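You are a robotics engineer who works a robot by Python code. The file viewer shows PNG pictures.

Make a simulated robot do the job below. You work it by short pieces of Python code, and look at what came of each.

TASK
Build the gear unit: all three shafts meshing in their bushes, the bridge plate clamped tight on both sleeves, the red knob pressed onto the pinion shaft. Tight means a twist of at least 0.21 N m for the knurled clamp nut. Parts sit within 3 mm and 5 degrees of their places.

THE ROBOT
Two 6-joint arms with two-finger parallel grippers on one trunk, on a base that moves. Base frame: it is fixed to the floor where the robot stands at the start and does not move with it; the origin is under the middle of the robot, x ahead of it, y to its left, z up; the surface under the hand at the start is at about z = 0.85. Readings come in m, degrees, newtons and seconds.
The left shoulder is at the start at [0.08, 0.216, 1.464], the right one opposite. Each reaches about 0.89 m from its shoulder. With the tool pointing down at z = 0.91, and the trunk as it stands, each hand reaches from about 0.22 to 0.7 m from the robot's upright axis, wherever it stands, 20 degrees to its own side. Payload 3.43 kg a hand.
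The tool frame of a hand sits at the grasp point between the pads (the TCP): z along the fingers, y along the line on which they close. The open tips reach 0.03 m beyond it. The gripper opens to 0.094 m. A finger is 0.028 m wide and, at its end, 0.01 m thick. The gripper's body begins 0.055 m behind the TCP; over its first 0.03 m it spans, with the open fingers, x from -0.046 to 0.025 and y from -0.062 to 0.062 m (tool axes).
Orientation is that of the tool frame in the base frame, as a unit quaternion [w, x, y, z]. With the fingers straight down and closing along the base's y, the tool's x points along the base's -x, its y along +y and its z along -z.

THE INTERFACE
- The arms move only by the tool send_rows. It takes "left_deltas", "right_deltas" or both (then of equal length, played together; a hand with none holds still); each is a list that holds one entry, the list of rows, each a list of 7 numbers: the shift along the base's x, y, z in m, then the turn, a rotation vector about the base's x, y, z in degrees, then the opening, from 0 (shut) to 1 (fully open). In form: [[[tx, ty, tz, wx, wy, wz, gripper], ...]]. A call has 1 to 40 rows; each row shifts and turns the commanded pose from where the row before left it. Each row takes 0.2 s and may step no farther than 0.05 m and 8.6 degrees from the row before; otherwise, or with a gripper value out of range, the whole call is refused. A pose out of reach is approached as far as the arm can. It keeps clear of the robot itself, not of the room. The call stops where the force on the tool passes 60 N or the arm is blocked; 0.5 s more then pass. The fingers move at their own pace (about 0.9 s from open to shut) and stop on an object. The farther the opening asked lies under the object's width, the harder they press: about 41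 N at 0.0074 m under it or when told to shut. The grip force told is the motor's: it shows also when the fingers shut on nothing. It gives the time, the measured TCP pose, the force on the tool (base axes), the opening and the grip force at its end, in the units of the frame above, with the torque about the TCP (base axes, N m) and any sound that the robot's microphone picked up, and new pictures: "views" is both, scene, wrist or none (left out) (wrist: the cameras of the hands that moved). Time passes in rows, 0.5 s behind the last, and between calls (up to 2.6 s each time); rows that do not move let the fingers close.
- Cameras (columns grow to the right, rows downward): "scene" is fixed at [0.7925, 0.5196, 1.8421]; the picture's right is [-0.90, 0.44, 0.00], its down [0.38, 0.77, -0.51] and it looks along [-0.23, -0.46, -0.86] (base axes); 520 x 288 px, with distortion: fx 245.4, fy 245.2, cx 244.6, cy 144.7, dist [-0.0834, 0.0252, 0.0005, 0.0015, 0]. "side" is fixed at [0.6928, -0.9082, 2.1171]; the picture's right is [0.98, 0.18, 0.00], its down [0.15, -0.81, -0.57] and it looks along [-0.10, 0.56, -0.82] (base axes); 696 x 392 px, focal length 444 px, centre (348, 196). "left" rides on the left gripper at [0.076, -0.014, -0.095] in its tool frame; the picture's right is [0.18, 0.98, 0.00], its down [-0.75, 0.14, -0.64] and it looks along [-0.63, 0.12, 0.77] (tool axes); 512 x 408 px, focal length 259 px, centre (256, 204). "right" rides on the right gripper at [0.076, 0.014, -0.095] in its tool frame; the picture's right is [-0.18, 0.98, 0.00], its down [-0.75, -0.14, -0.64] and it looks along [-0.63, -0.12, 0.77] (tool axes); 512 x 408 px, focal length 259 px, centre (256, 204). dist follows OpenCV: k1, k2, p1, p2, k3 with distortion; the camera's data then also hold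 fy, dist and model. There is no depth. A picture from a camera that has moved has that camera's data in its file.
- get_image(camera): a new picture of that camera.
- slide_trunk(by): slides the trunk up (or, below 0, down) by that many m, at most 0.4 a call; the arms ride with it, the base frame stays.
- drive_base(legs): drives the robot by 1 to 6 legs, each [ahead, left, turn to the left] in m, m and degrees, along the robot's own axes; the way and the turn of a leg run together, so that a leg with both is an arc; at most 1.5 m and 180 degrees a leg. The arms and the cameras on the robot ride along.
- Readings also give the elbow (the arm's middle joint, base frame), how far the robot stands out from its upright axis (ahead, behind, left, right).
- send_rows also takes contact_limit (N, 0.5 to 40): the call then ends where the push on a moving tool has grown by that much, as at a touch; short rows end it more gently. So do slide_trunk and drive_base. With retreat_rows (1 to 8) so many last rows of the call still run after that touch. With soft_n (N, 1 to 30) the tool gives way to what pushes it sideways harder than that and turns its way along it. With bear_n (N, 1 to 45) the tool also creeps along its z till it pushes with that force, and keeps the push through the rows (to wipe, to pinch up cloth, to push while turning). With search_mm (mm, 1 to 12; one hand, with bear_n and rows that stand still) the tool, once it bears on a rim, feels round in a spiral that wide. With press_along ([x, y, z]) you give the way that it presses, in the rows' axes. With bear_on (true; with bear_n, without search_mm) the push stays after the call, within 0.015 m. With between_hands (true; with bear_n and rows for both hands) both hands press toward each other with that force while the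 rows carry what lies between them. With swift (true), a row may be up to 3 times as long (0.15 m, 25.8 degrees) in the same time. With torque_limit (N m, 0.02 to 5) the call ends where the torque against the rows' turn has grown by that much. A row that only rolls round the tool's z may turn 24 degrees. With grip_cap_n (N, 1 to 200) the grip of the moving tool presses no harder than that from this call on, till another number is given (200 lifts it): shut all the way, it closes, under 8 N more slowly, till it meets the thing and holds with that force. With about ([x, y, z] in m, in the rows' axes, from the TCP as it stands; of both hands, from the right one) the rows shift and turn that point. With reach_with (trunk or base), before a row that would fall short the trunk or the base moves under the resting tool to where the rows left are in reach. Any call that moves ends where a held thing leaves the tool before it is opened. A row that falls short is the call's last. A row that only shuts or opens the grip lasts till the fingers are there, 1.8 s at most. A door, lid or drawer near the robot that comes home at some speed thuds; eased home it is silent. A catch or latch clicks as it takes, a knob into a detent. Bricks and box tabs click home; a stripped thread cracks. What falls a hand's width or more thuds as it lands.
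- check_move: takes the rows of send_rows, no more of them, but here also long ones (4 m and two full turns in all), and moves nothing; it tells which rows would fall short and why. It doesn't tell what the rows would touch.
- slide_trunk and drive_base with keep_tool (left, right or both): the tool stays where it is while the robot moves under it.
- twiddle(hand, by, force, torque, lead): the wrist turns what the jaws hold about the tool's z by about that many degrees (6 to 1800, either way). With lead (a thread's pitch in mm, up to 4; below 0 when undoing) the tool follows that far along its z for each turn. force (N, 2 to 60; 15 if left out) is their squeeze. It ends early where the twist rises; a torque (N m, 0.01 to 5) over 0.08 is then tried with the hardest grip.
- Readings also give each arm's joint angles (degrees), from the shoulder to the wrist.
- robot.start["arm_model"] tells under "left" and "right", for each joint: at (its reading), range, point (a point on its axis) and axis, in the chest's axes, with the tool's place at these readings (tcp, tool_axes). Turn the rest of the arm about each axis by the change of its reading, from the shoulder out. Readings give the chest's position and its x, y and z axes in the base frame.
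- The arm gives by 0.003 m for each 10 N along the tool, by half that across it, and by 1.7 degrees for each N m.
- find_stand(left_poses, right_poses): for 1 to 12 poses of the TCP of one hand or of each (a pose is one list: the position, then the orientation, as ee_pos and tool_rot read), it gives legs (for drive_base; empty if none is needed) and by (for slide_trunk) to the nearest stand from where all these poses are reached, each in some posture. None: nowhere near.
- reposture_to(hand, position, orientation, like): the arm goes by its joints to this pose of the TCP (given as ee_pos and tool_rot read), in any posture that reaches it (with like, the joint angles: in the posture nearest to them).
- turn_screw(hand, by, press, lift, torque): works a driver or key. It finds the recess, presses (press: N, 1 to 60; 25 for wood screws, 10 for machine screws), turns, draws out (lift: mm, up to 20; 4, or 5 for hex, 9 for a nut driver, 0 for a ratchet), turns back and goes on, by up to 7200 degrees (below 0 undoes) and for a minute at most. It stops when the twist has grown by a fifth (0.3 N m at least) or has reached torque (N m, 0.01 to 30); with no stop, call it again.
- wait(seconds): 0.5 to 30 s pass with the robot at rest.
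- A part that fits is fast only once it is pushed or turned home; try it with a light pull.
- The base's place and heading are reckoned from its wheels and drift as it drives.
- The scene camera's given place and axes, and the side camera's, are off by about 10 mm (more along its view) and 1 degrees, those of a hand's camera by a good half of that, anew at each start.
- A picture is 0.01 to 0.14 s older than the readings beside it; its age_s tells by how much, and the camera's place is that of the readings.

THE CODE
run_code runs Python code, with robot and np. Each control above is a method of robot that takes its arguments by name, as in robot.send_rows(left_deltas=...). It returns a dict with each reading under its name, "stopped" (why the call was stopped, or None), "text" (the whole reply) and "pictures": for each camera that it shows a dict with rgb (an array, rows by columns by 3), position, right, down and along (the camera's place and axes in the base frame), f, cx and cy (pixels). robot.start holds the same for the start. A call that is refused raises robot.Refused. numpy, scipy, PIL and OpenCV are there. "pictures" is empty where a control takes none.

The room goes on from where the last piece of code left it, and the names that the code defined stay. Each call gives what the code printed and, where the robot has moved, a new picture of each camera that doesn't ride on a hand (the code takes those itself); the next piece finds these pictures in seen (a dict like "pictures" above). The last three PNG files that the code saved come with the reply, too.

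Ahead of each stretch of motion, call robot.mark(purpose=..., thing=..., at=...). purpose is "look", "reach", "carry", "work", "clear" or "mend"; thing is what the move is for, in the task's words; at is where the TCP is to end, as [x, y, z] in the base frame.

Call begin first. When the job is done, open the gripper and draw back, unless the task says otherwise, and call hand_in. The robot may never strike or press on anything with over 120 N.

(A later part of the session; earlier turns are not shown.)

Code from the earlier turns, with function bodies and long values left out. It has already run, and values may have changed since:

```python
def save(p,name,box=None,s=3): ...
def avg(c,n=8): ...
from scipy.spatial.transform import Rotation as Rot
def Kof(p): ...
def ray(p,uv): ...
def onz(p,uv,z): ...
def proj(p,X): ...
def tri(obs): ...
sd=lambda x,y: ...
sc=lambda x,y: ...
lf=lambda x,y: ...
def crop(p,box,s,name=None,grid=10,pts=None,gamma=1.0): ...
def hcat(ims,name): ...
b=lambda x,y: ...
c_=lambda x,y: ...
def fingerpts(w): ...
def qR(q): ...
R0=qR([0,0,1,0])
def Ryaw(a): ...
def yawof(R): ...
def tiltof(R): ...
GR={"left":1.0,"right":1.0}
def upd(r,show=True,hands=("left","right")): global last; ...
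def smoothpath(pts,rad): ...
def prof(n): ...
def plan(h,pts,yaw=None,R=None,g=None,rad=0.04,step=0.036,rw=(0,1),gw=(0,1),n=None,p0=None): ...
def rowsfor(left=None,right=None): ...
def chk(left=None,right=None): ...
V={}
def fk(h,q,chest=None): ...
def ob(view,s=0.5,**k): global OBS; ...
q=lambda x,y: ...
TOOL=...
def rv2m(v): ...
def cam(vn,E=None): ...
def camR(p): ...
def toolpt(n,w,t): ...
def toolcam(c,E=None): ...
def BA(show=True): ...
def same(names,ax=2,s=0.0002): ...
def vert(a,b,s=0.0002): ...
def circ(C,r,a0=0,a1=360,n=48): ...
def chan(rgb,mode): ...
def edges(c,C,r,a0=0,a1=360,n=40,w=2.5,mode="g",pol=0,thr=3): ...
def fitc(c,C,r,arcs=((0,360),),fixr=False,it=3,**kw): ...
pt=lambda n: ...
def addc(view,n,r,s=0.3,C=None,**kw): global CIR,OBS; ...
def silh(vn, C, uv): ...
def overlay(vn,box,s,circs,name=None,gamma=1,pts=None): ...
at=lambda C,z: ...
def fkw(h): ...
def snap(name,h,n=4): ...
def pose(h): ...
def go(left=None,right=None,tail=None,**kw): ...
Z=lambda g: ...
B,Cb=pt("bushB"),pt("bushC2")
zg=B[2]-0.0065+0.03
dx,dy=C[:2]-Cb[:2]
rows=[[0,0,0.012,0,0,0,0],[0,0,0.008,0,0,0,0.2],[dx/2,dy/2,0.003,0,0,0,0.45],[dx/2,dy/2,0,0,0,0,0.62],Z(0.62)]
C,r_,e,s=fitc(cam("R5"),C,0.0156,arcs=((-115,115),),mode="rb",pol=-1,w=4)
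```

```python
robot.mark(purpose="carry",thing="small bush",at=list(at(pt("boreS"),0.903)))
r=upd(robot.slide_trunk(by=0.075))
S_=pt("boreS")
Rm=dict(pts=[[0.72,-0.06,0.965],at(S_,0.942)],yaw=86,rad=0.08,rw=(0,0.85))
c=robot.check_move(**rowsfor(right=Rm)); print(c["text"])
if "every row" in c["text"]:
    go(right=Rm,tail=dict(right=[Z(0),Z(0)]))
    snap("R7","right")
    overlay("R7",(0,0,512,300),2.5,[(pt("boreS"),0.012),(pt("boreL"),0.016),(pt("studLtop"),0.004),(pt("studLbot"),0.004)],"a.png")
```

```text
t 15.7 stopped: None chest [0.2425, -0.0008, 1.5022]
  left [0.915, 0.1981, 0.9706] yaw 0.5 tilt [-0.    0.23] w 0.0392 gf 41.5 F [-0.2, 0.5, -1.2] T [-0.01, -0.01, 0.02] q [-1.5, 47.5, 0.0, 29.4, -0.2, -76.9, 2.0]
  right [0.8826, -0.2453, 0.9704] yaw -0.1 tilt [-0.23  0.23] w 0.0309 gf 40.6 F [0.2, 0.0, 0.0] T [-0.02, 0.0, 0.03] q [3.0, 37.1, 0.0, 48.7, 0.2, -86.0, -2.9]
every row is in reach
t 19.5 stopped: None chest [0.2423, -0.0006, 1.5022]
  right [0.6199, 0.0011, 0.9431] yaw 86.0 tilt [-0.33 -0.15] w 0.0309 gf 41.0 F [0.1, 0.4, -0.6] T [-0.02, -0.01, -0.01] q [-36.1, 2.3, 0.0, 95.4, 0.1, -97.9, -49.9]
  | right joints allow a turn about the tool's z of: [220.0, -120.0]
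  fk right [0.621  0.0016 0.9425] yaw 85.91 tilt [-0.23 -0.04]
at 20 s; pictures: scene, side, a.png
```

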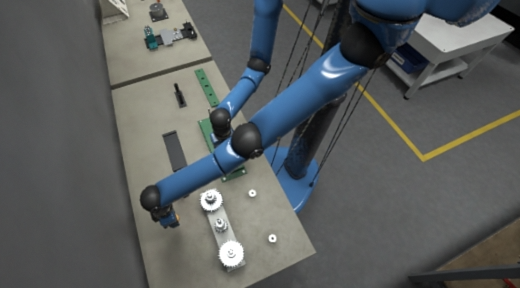

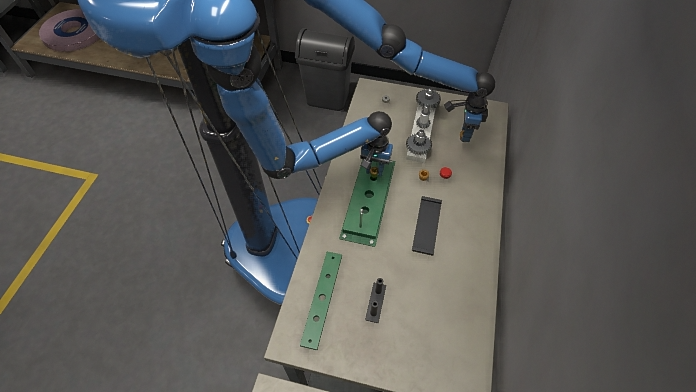

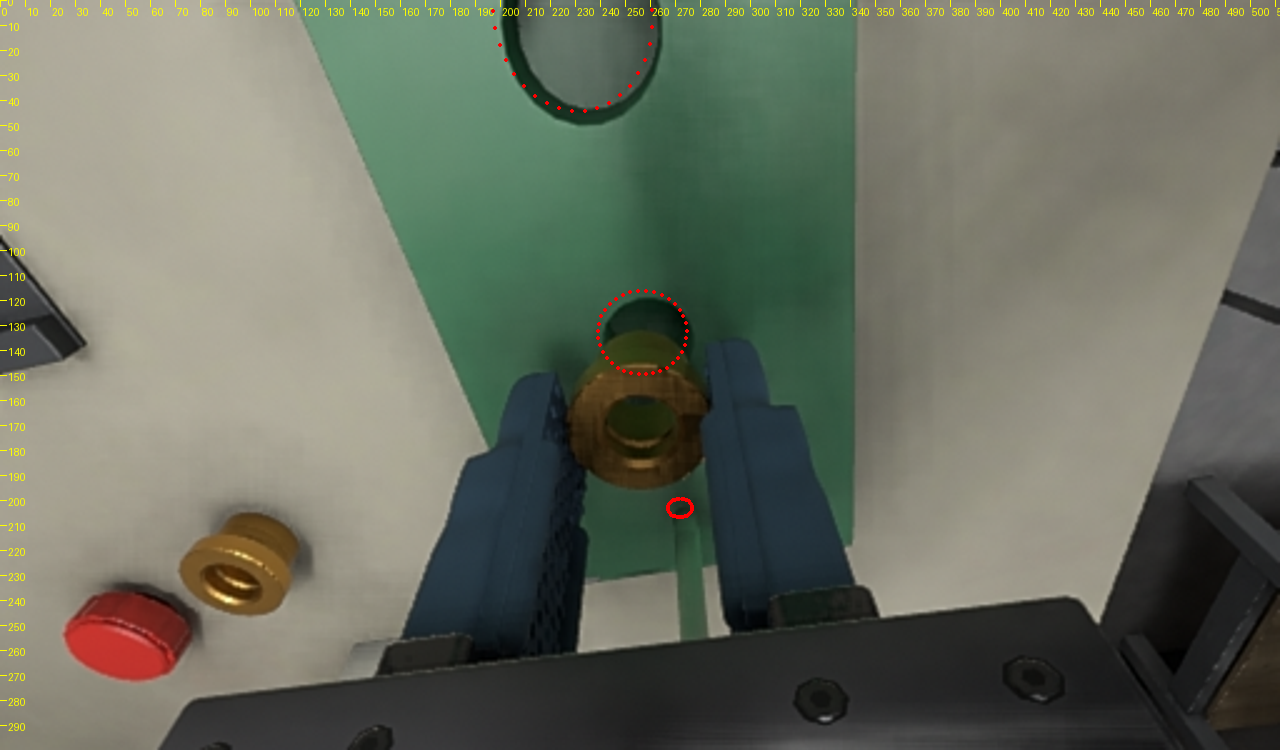

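```python
def tcam(vn):
    # camera in a frame tied to the tool: origin TCP, axes of the base for a hand at yaw 0 (z up)
    c=toolcam(V[vn]["cam"]); o=dict(c); o["position"]=R0@c["position"]; o["R"]=R0@c["R"]; o["rgb"]=V[vn]["rgb"]; return o
c=cam("R7")
CL,rL,eL,s=fitc(c,pt("boreL")+[-0.002,0.0025,0],0.016,arcs=((10,170),),mode="gr",pol=1,thr=1.5,w=3); print("L",CL,2*rL,s,len(eL))
CS,rS,eS,s=fitc(c,pt("boreS")+[-0.002,0.002,0],0.012,arcs=((185,345),),mode="G",pol=1,thr=1.5,w=3,fixr=True); print("S",CS,2*rS,s,len(eS))
for vn in("R6","R7"):
    H,rh,eh,s=fitc(tcam(vn),[0,0,-0.0235],0.0157,arcs=((-50,50),),mode="rb",pol=-1,w=3,fixr=True); print("held",H,2*rh,s)
    H,rh,eh2,s=fitc(tcam(vn),[0,0,-0.0235],0.0157,arcs=((-50,40),(130,230)),mode="rb",pol=-1,w=2); print("held",H,2*rh,s)
crop(V["R7"],(200,105,315,210),9,"a.png",pts=np.vstack([eS,eh2,proj(tcam("R7"),circ([H[0],H[1],-0.0235-0.024],0.0117,120,240,12))]),gamma=0.7)
```

```text
L [ 0.6156 -0.0649  0.8734] 0.03204700911995849 0.000177676073912942 20
S [0.6196 0.0037 0.8733] 0.024 8.120216210184056e-05 20
held [ 0.001  -0.0001 -0.0235] 0.0314 7.442576796058214e-05
held [ 0.0009 -0.0003 -0.0235] 0.03156867444810322 0.00015874416181706278
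held [ 0.0011 -0.0002 -0.0235] 0.0314 5.8743773768528054e-05
held [ 0.0007 -0.0001 -0.0235] 0.03207465467971542 9.7315912073344e-05
at 20 s; pictures: a.png
```

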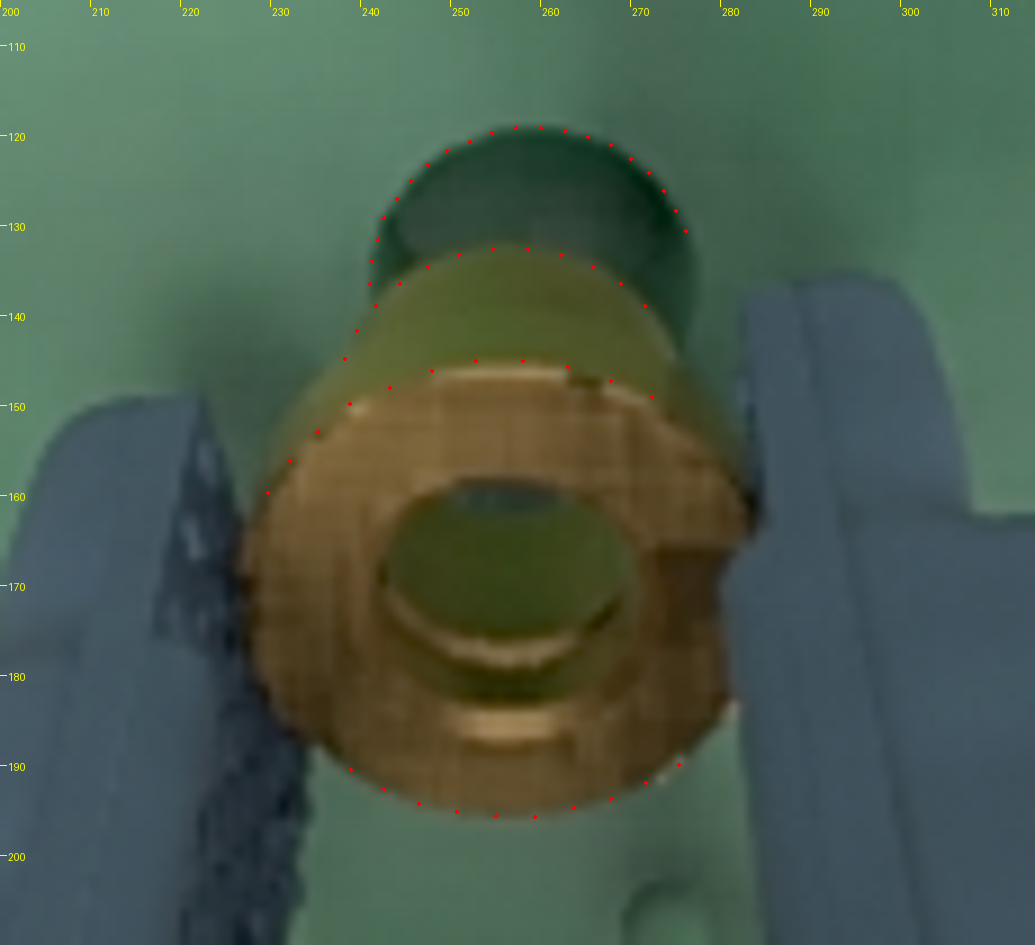

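```python
def Rz(a): return Rot.from_euler("z",a,degrees=True).as_matrix()
def tcp_for(target,H,yaw): return np.array(target)-Rz(yaw)@np.array([H[0],H[1],0])
HC=np.array([0.0008,-0.0002])
T=tcp_for(at(CS,0.925),HC,86)
go(right=dict(pts=[T],yaw=86,step=0.01),tail=dict(right=[Z(0)]))
snap("R8","right"); c=cam("R8")
CL2,rL,eL,s=fitc(c,CL,0.016,arcs=((20,160),),mode="gr",pol=1,thr=1.5,w=3,fixr=True); print("L",CL2,2*rL,s,len(eL))
CS2,rS,eS,s=fitc(c,CS,0.012,arcs=((225,315),),mode="G",pol=1,thr=1.5,w=1.5,fixr=True); print("S",CS2,2*rS,s,len(eS))
p,R=pose("right"); print("bush bottom",p+R@R0.T@np.array([HC[0],HC[1],-0.0475]))
crop(V["R8"],(200,105,315,210),7,"a.png",pts=eS,gamma=0.7)
```

```text
t 20.3 stopped: None chest [0.2423, -0.0007, 1.5022]
  right [0.6187, 0.0031, 0.9254] yaw 86.3 tilt [0.41 0.07] w 0.0309 gf 40.7 F [-0.2, 0.9, -1.7] T [-0.03, -0.01, 0.0] q [-36.6, 1.9, 0.0, 92.7, -0.1, -94.2, -49.9]
  | right joints allow a turn about the tool's z of: [220.0, -120.0]
  fk right [0.6191 0.0033 0.9249] yaw 86.39 tilt [0.38 0.16]
L [ 0.6154 -0.065   0.8734] 0.032 0.00016963394675562307 14
S [0.6196 0.0036 0.8733] 0.024 6.17812290982395e-05 11
bush bottom [0.6197 0.0042 0.8774]
at 20 s; pictures: scene, side, a.png
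```

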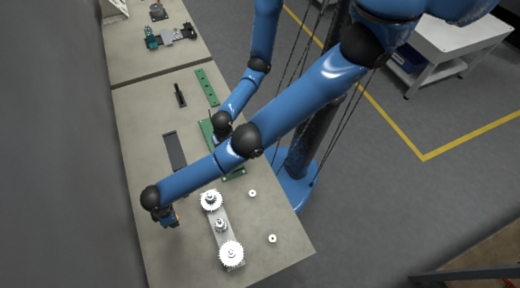

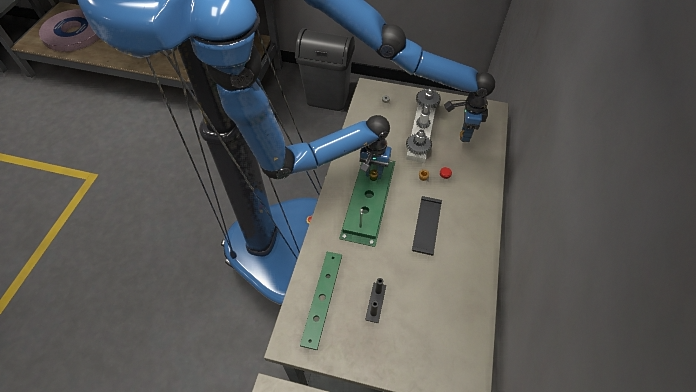

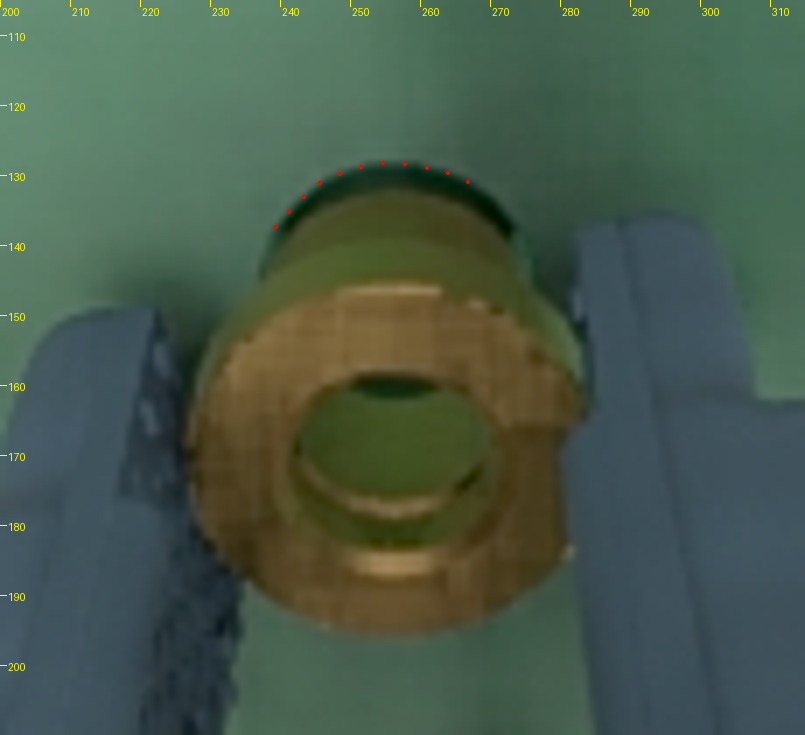

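```python
def send(h,rows,**kw):
    rows=[list(map(float,r)) for r in rows]
    r=robot.send_rows(**{h+"_deltas":[rows]},**kw); GR[h]=rows[-1][6]; upd(r,hands=[h])
    p,R=pose(h); print("  fk",h,p,"yaw %.2f"%yawof(R),"tilt",np.round(tiltof(R),2)); return r
def D(h,dx=0,dy=0,dz=0,yaw=0,g=None): return [dx,dy,dz,0,0,yaw,GR[h] if g is None else g]
h="right"
r=send(h,[D(h,0,-0.0004,-0.002)]+[D(h,dz=-0.0025)]*3+[D(h,dz=-0.004)]*3+[D(h,dz=-0.002)],contact_limit=5)
snap("R9","right"); crop(V["R9"],(200,105,315,210),7,"a.png",gamma=0.7)
```

```text
t 21.6 stopped: stopped in row 4 (right hand): the force on the tool changed by as much as was asked; the commanded pose now lies on the row's line, as far along as the tool got chest [0.2422, -0.0007, 1.5022]
  right [0.6194, 0.0017, 0.9208] yaw 86.4 tilt [0.33 0.15] w 0.0309 gf 40.9 F [0.3, 0.4, -1.9] T [0.04, -0.02, 0.0] q [-36.5, 1.9, 0.0, 91.9, -0.1, -93.5, -50.0]
  | right joints allow a turn about the tool's z of: [220.0, -120.0]
  | stopped in row 4 (right hand): the force on the tool changed by as much as was asked; the commanded pose now lies on the row's line, as far along as the tool got
  fk right [0.619  0.0024 0.9205] yaw 86.39 tilt [0.3 0.1]
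at 22 s; pictures: scene, side, a.png
```

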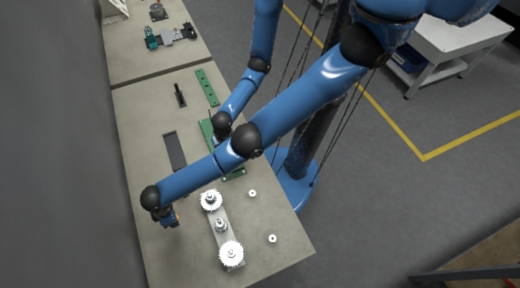

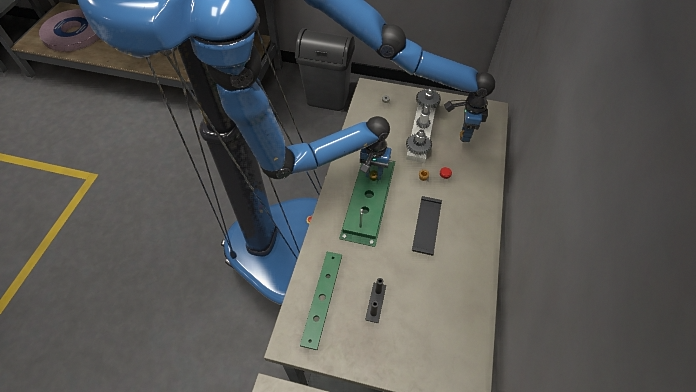

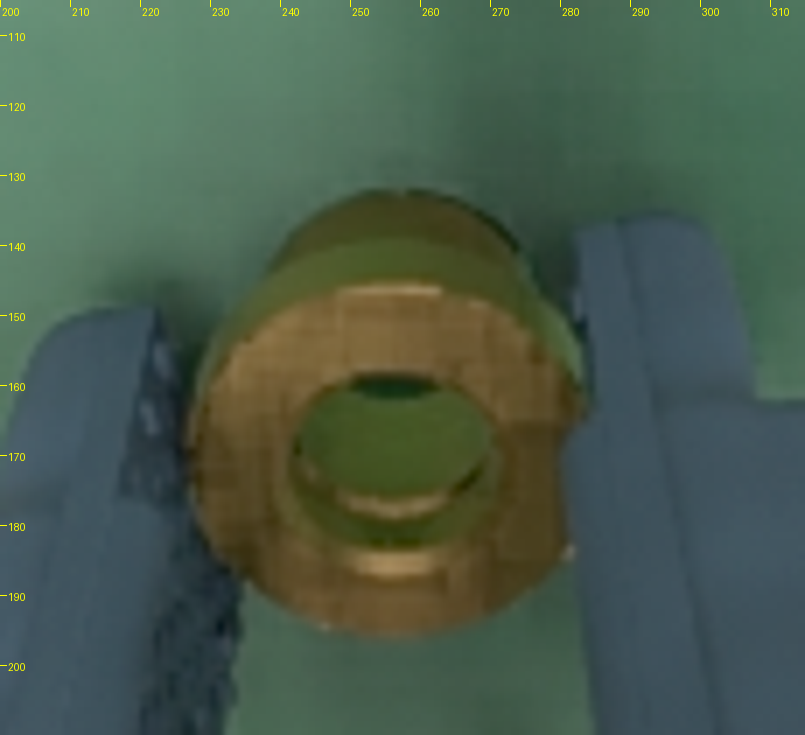

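```python
r=send(h,[D(h)]*2,bear_n=10,search_mm=2)
snap("R10","right"); crop(V["R10"],(200,105,315,210),7,"a.png",gamma=0.7)
```

```text
t 39.9 stopped: None chest [0.2423, -0.0012, 1.5022]
  right [0.6191, 0.0026, 0.9057] yaw 86.4 tilt [ 0.16 -0.01] w 0.0311 gf 41.1 F [1.3, -0.1, 8.9] T [0.13, 0.23, -0.04] q [-36.7, 2.3, 0.0, 88.9, -0.3, -91.1, -49.9]
  | right joints allow a turn about the tool's z of: [220.0, -120.0]
  | the right tool went since the first touch: [0.0, 0.0002, 0.0]
  fk right [0.6193 0.0028 0.9063] yaw 86.46 tilt [ 0.26 -0.17]
at 40 s; pictures: scene, side, a.png
```

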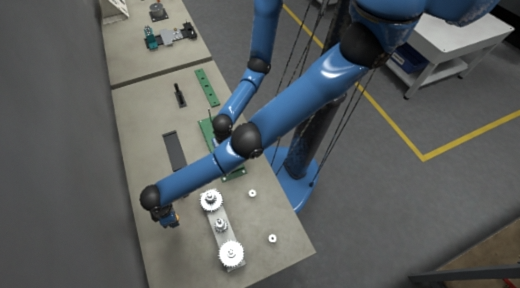

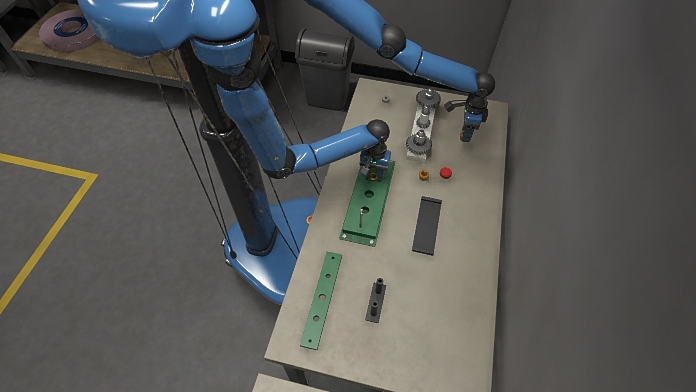

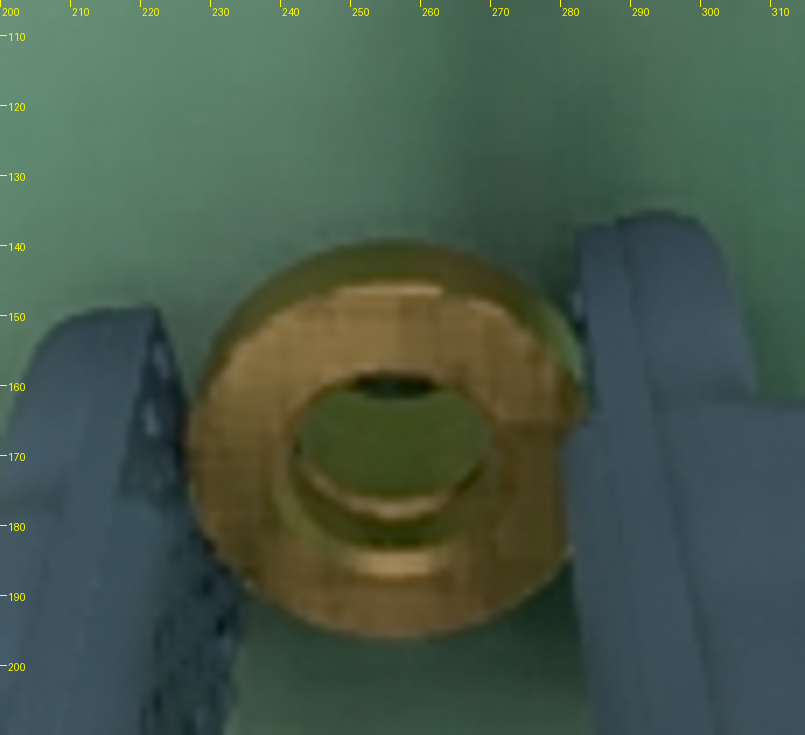

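```python
robot.mark(purpose="clear",thing="small bush",at=list(at(CS,0.935)))
r=send(h,[D(h,dz=0.0025),D(h,g=0.55),D(h,dz=0.012,g=0.55),D(h,dz=0.018,g=0.55)])
snap("R11","right"); c=cam("R11")
for z in(0.8775,0.8795,0.8815,0.883):
    C_,r_,e,s=fitc(c,at(CS,z),0.0157,arcs=((20,160),),mode="gr",pol=1,w=3); print(z,C_,2*r_,s)
overlay("R11",(200,85,315,190),8,[(at(CS,0.8795),0.0157),(at(CS,0.8733),0.0157)],"a.png",gamma=0.7)
```

```text
t 41.5 stopped: None chest [0.2421, -0.0006, 1.5022]
  right [0.6147, 0.0047, 0.9354] yaw 86.0 tilt [ 0.32 -0.17] w 0.0519 gf 0.1 F [0.4, 0.4, 0.2] T [0.02, -0.01, -0.01] q [-37.1, 1.8, 0.0, 94.7, -0.3, -96.3, -49.0]
  | right joints allow a turn about the tool's z of: [220.0, -120.0]
  fk right [0.6166 0.0046 0.9355] yaw 85.96 tilt [ 0.34 -0.12]
0.8775 [0.6202 0.0058 0.8775] 0.032180304114044954 6.420495163251398e-05
0.8795 [0.6199 0.0048 0.8795] 0.03173422300706393 6.367576343394128e-05
0.8815 [0.6196 0.0039 0.8815] 0.03128976376924919 6.537587080999942e-05
0.883 [0.6193 0.0031 0.883 ] 0.030950316244509387 6.471257071622604e-05
at 42 s; pictures: scene, side, a.png
```

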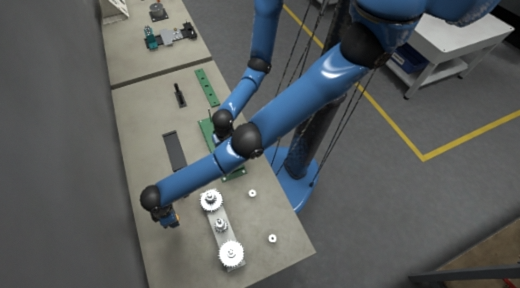

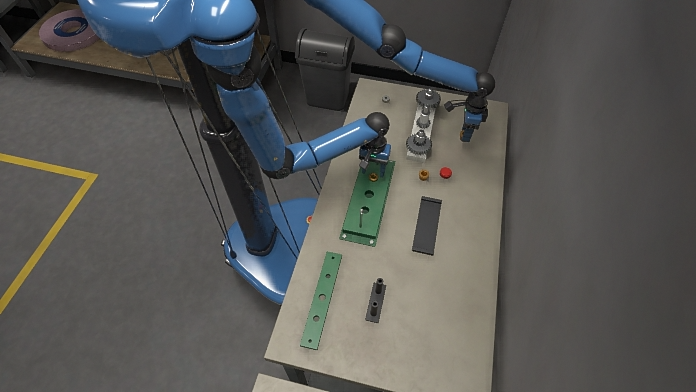

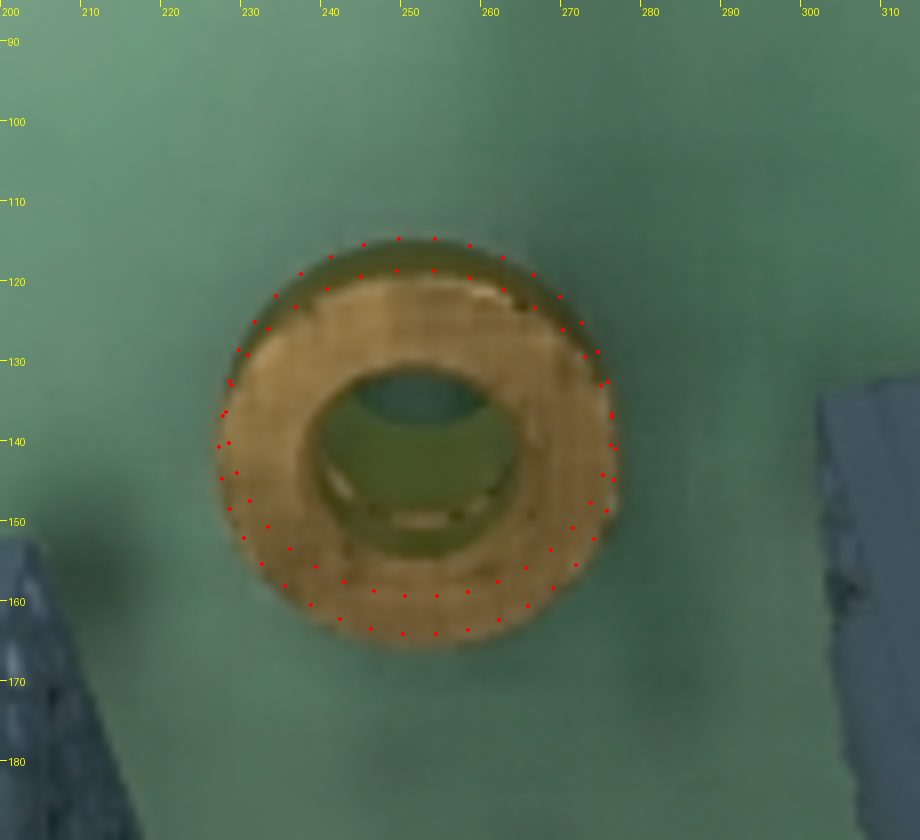

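```python
addc("R7","boreL",0.016,C=CL,arcs=((10,170),),mode="gr",pol=1,thr=1.5,w=3);addc("R7","boreS",0.012,C=CS,arcs=((185,345),),mode="G",pol=1,thr=1.5,w=3)
addc("R8","boreL",0.016,C=CL,arcs=((20,160),),mode="gr",pol=1,thr=1.5,w=3)
addc("R7","bushA",0.0177,C=pt("bushA")+[-0.001,0.002,0],arcs=((-60,110),),mode="rb",pol=-1,w=3)
ob("R7",0.7,knob=q(121,641))
BA(["cam_l","cam_r","ep","p_b","p_stud","p_s","knob"])
robot.mark(purpose="carry",thing="large bush",at=list(at(pt("boreL"),0.905)))
Lm=dict(pts=[[0.82,0.0,0.97],at(pt("boreL"),0.942)],yaw=-30,rad=0.08)
Rm=dict(pts=[[0.63,-0.01,0.965],[0.72,-0.16,1.0],at(pt("sl1"),1.0)],yaw=0,rad=0.06,g=0.5,rw=(0.1,1))
c=robot.check_move(**rowsfor(Lm,Rm)); print(c["text"])
if "every row" in c["text"]:
    go(Lm,Rm,tail=dict(left=[Z(0)]*2,right=[Z(0.5)]*2))
    snap("L12","left");snap("R12","right")
    overlay("L12",(0,0,512,300),2.5,[(at(pt("boreS"),0.8815),0.0157),(pt("boreL"),0.016),(pt("boreM"),0.014),(pt("studRtop"),0.004),(pt("studRbot"),0.004)],"a.png")
    overlay("R12",(0,0,512,300),2.5,[(pt("sl1"),0.009)],"b.png")
```

```text
R7 boreL [ 0.6156 -0.065   0.8734] dia 0.0321 20 sd 0.18 mm
R7 boreS [0.6197 0.0039 0.8733] dia 0.0243 20 sd 0.07 mm
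R8 boreL [ 0.6155 -0.0649  0.8734] dia 0.0319 14 sd 0.16 mm
R7 bushA [0.7909 0.056  0.8735] dia 0.0346 21 sd 0.13 mm
cost 58.0 n 575 outliers [('si0', 'shP', array([-0. ,  1.5])), ('L0', 'f0', array([ 0.5, -1.6])), ('R0', 'f1', array([ 0.3, -1.3]))]
cam_left [ 0.0072  0.0006 -0.003  -0.004  -0.0048 -0.0048] sd mm [0.3 0.2 0.7 2.1 1.6 1.3]
cam_right [-0.001   0.0013  0.0007 -0.0051 -0.0113  0.0037] sd mm [0.3 0.2 0.7 2.1 1.5 1.1]
ep [ 0.0019  0.0006 -0.0037] sd mm [0.6 1.  1.6]
p_boreS [0.6199 0.0032 0.8733] sd mm [0.4 0.5 0.9]
p_boreL [ 0.6156 -0.0657  0.8733] sd mm [0.4 0.4 0.9]
p_boreM [ 0.6113 -0.1317  0.8733] sd mm [0.4 0.5 0.9]
p_studLtop [0.6239 0.0651 0.9727] sd mm [0.6 0.8 1.2]
p_studLbot [0.6239 0.0651 0.8733] sd mm [0.6 0.8 0.9]
p_studRtop [ 0.6072 -0.1979  0.9728] sd mm [0.6 0.6 1.2]
p_studRbot [ 0.6072 -0.1979  0.8733] sd mm [0.6 0.6 0.9]
p_boltRn [ 0.5601 -0.2308  0.8551] sd mm [1.  0.8 1.2]
p_boltRf [ 0.6497 -0.2364  0.8551] sd mm [0.7 0.7 1.2]
p_boltLn [0.5815 0.1046 0.8551] sd mm [0.8 0.8 1.2]
p_boltLf [0.6712 0.0988 0.8551] sd mm [0.7 0.7 1.2]
p_bushA [0.7922 0.0556 0.8728] sd mm [0.7 0.6 1.1]
p_bushB [0.9134 0.1995 0.8729] sd mm [0.6 0.4 1.1]
p_bushC [ 0.8982 -0.1775  0.8728] sd mm [0.6 0.5 1.1]
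p_knob [0.8673 0.0787 0.8667] sd mm [0.7 0.6 1.2]
p_sl1 [ 0.6944 -0.3968  0.927 ] sd mm [1.1 1.4 1.5]
p_shC [0.7621 0.1757 0.9537] sd mm [1.3 0.6 1.7]
p_shP [0.7679 0.2852 0.9692] sd mm [1.4 0.9 1.6]
p_bushC2 [ 0.8851 -0.2393  0.8728] sd mm [0.6 0.6 1.1]
every row is in reach
t 46.1 stopped: None chest [0.242, -0.0009, 1.5022]
  left [0.6136, -0.0642, 0.9435] yaw -29.8 tilt [ 0.02 -0.36] w 0.0392 gf 40.9 F [-1.0, 0.3, -1.2] T [0.04, -0.05, 0.0] q [-43.6, 7.5, 0.0, 89.3, 0.1, -96.6, 13.9]
  right [0.6946, -0.3955, 0.9995] yaw -0.1 tilt [-0.11  0.11] w 0.047 gf 0.0 F [-0.3, 0.8, -0.3] T [-0.02, -0.02, 0.01] q [25.6, 10.1, 0.0, 96.0, 0.1, -106.2, -25.6]
  | left joints allow a turn about the tool's z of: [180.0, -150.0]
  | right joints allow a turn about the tool's z of: [190.0, -140.0]
  fk left [ 0.6141 -0.0651  0.9438] yaw -29.82 tilt [ 0.08 -0.2 ]
  fk right [ 0.6954 -0.3963  0.9996] yaw -0.07 tilt [-0.04  0.13]
at 46 s; pictures: scene, side, a.png, b.png
```

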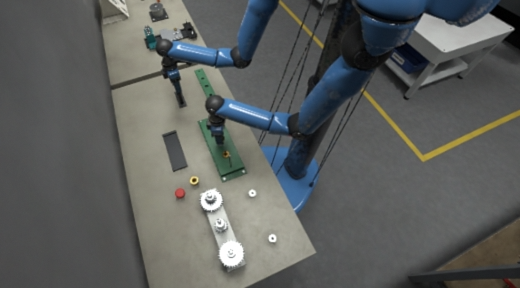

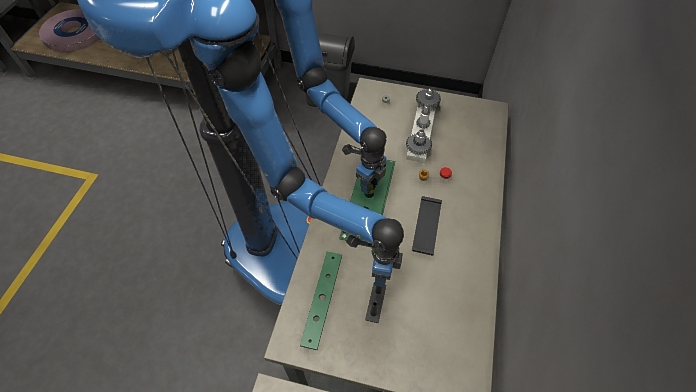

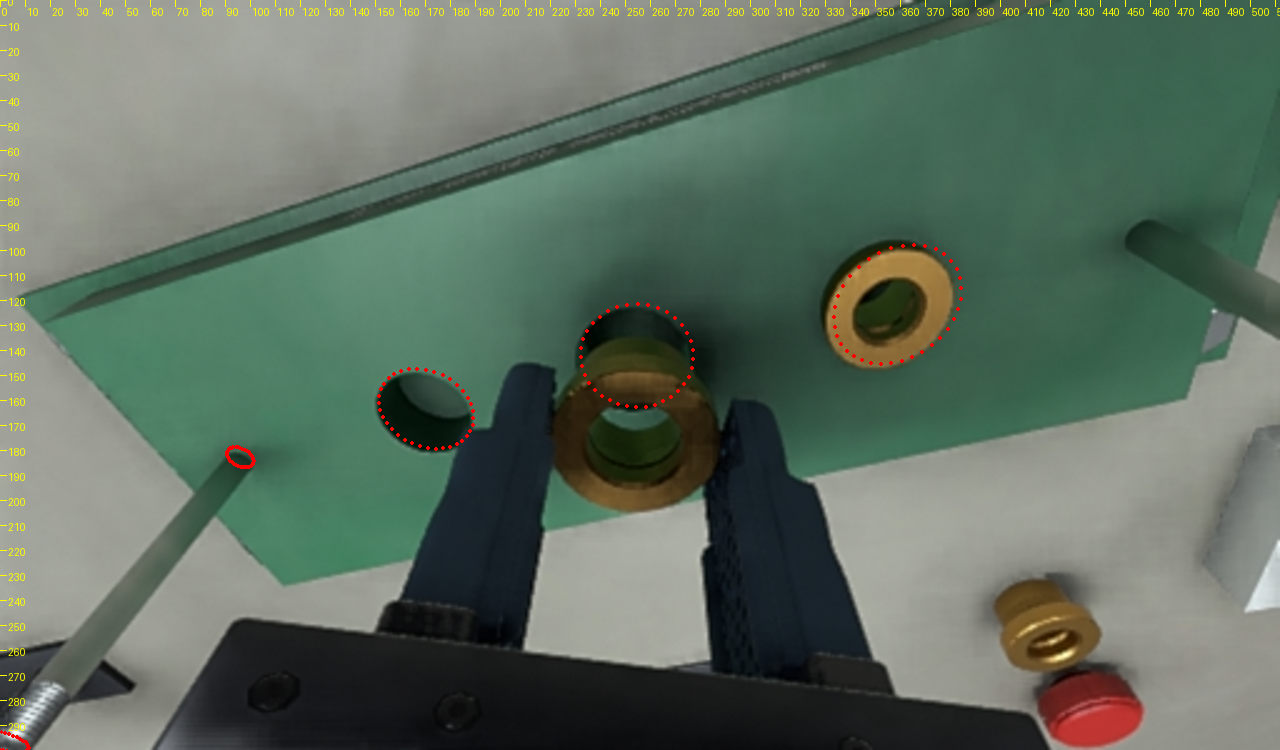

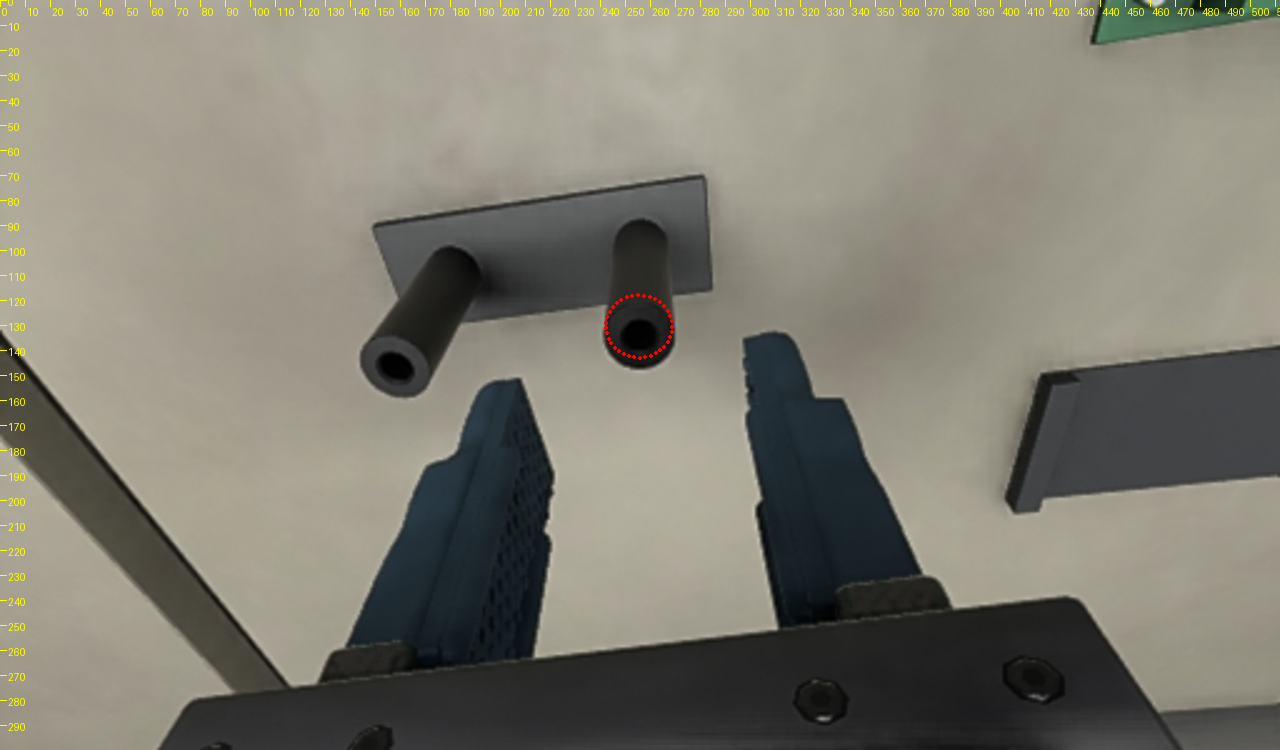

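```python
c=cam("L12")
for z in(0.8733,0.871):
    CM,rM,eM,s=fitc(c,at(pt("boreM"),z),0.014,arcs=((-240,70),),mode="gr",pol=1,thr=1.5,w=3); print("M",CM,2*rM,s,len(eM))
    CL,rL,eL,s=fitc(c,at(pt("boreL"),z),0.016,arcs=((70,235),),mode="G",pol=1,thr=1.5,w=3); print("L",CL,2*rL,s,len(eL),np.linalg.norm(CL-CM))
    CS_,rS,eS,s=fitc(c,at(pt("boreS")+[0,-0.002,0],z+0.008),0.0158,mode="gr",pol=1,w=3); print("S",CS_,2*rS,s,np.linalg.norm((CL-CS_)[:2]))
H,rh,eh,s=fitc(tcam("L12"),[0,0,-0.024],0.0198,arcs=((-55,55),),mode="rb",pol=-1,w=3,fixr=True); print("held",H,2*rh,s)
H,rh,eh,s=fitc(tcam("L12"),[0,0,-0.024],0.0198,arcs=((-60,60),(130,230)),mode="gr",pol=1,w=2.5); print("held",H,2*rh,s)
crop(V["L12"],(140,90,390,215),5,"a.png",pts=np.vstack([eM,eL,eS,eh,proj(tcam("L12"),circ([H[0],H[1],-0.024-0.024],0.0157,120,240,12))]),gamma=0.7)
```

```text
M [ 0.6124 -0.1331  0.8733] 0.028077804790450297 0.00012019652111160611 30
L [ 0.6161 -0.0671  0.8733] 0.03181817619196198 8.860381958971594e-05 16 0.06613337572002523
S [0.6205 0.0012 0.8813] 0.03194699111561203 8.485876189577738e-05 0.06847790622469022
M [ 0.6135 -0.1345  0.871 ] 0.028440923011185 0.0001273317789477101 31
L [ 0.6172 -0.0676  0.871 ] 0.03219438492971922 9.130203432016211e-05 16 0.06704399465345859
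S [0.6218 0.0017 0.879 ] 0.03240505540873869 8.45991025496944e-05 0.06944135246311456
held [-0.0007 -0.0002 -0.024 ] 0.0396 0.00018369264023902808
held [-0.0003 -0.     -0.024 ] 0.038965744148936554 0.0001861917289112122
at 46 s; pictures: a.png
```

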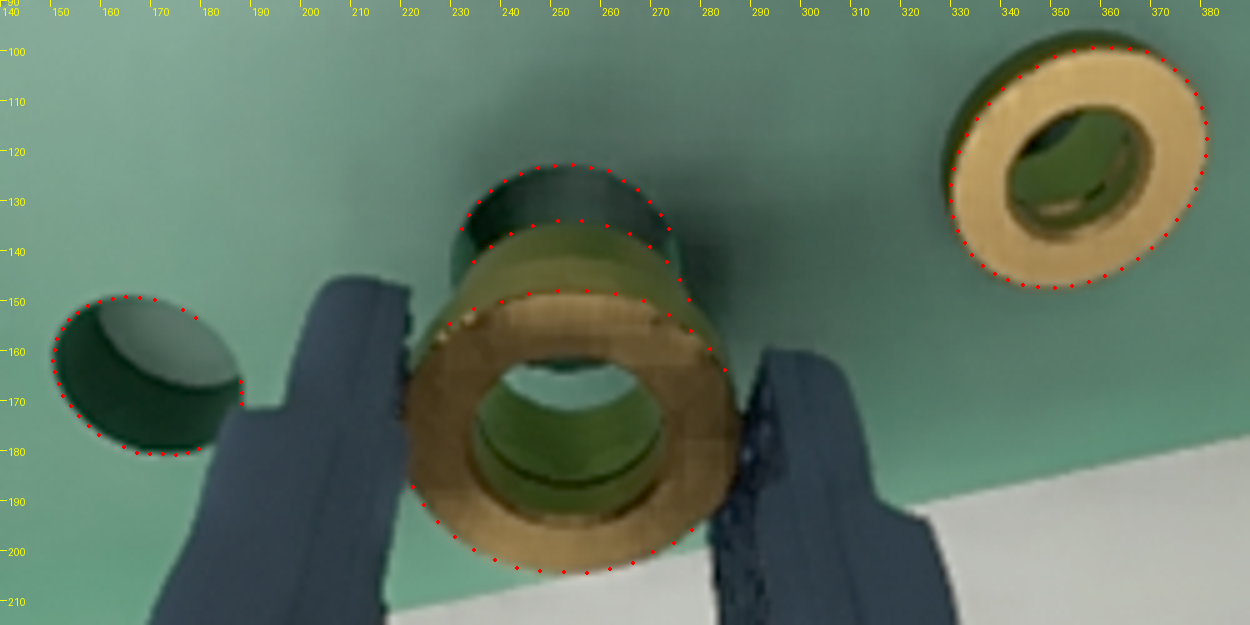

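```python
h="left"; HB=np.array([-0.0004,0.0]); CL=np.array([0.6161,-0.0671,0.8733]); CM=np.array([0.6124,-0.1331,0.8733])
def held(h,H,dz): 
    p,R=pose(h); return p+R@R0.T@np.array([H[0],H[1],dz])
d=at(CL,0.8733+0.004)-held(h,HB,-0.048); print(d)
r=send(h,[D(h,d[0]*0.6,d[1]*0.6,d[2]*0.35),D(h,d[0]*0.4,d[1]*0.4,d[2]*0.4),D(h,0,0,d[2]*0.25),D(h)])
snap("L13","left"); c=cam("L13")
CM2,rM,eM,s=fitc(c,CM,0.014,arcs=((-220,-10),),mode="gr",pol=1,thr=1.5,w=3,fixr=True); print("M",CM2,2*rM,s,len(eM))
CL2,rL,eL,s=fitc(c,CL,0.016,arcs=((100,200),),mode="G",pol=1,thr=1.5,w=1.5,fixr=True); print("L",CL2,2*rL,s,len(eL))
CS2,rS,eS,s=fitc(c,[0.6205,0.0012,0.8813],0.016,mode="gr",pol=1,w=3); print("S",CS2,2*rS,s)
print("bush bottom",held(h,HB,-0.048))
crop(V["L13"],(200,105,315,210),7,"a.png",pts=eL,gamma=0.7)
```

```text
[ 0.0023 -0.0021 -0.0185]
t 46.9 stopped: None chest [0.2406, -0.0014, 1.5021]
  left [0.6175, -0.067, 0.9246] yaw -29.8 tilt [ 0.05 -0.25] w 0.0392 gf 41.5 F [-0.9, 0.6, -0.6] T [0.01, 0.01, 0.01] q [-43.6, 8.3, 0.0, 84.8, 0.1, -93.0, 13.9]
  | left joints allow a turn about the tool's z of: [180.0, -150.0]
  fk left [ 0.6156 -0.0684  0.9242] yaw -29.81 tilt [ 0.   -0.14]
M [ 0.6108 -0.1329  0.8733] 0.028 0.00012863131068591431 26
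L [ 0.6147 -0.0672  0.8733] 0.032 6.262527331474195e-05 12
S [0.6188 0.0009 0.8813] 0.03168552175311501 8.767091047636324e-05
bush bottom [ 0.6153 -0.0683  0.8762]
at 47 s; pictures: scene, side, a.png
```

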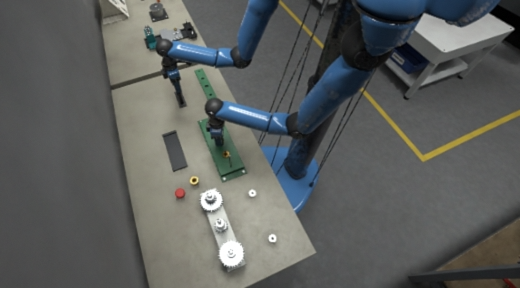

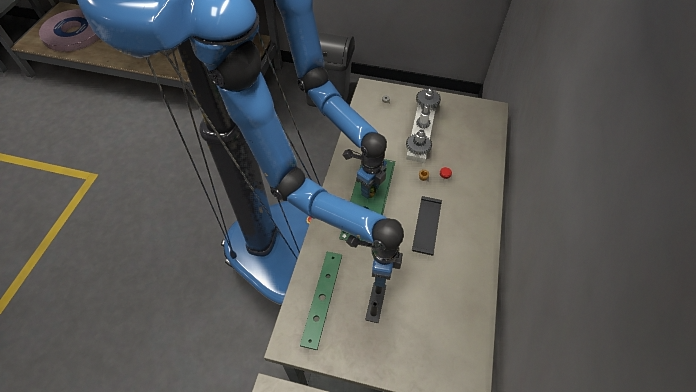

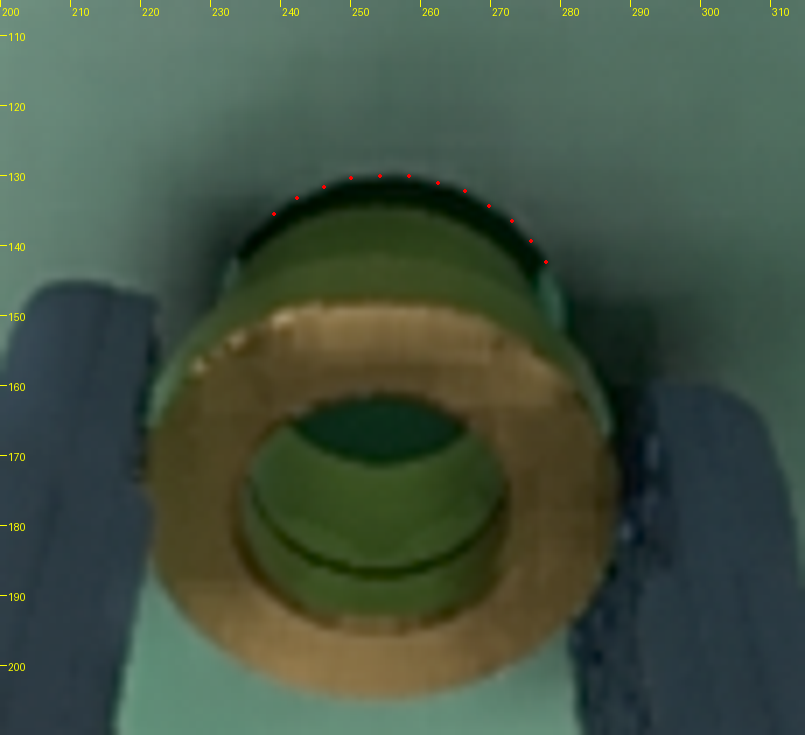

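```python
r=send(h,[D(h,-0.0003,0.001,-0.001),D(h,dz=-0.001)]+[D(h,dz=-0.0025)]*2+[D(h,dz=-0.004)]*2+[D(h,dz=-0.002)],contact_limit=5)
snap("L14","left"); crop(V["L14"],(200,105,315,210),7,"a.png",gamma=0.7)
```

```text
t 48.1 stopped: stopped in row 4 (left hand): the force on the tool changed by as much as was asked; the commanded pose now lies on the row's line, as far along as the tool got chest [0.241, -0.0015, 1.5021]
  left [0.6167, -0.0675, 0.9239] yaw -29.8 tilt [-0.06 -0.22] w 0.0392 gf 41.0 F [0.4, -0.5, 0.6] T [0.04, -0.01, -0.01] q [-43.6, 8.2, 0.0, 85.0, 0.1, -93.0, 13.8]
  | left joints allow a turn about the tool's z of: [180.0, -150.0]
  | stopped in row 4 (left hand): the force on the tool changed by as much as was asked; the commanded pose now lies on the row's line, as far along as the tool got
  fk left [ 0.6157 -0.0682  0.9245] yaw -29.91 tilt [ 0.06 -0.2 ]
at 48 s; pictures: scene, side, a.png
```

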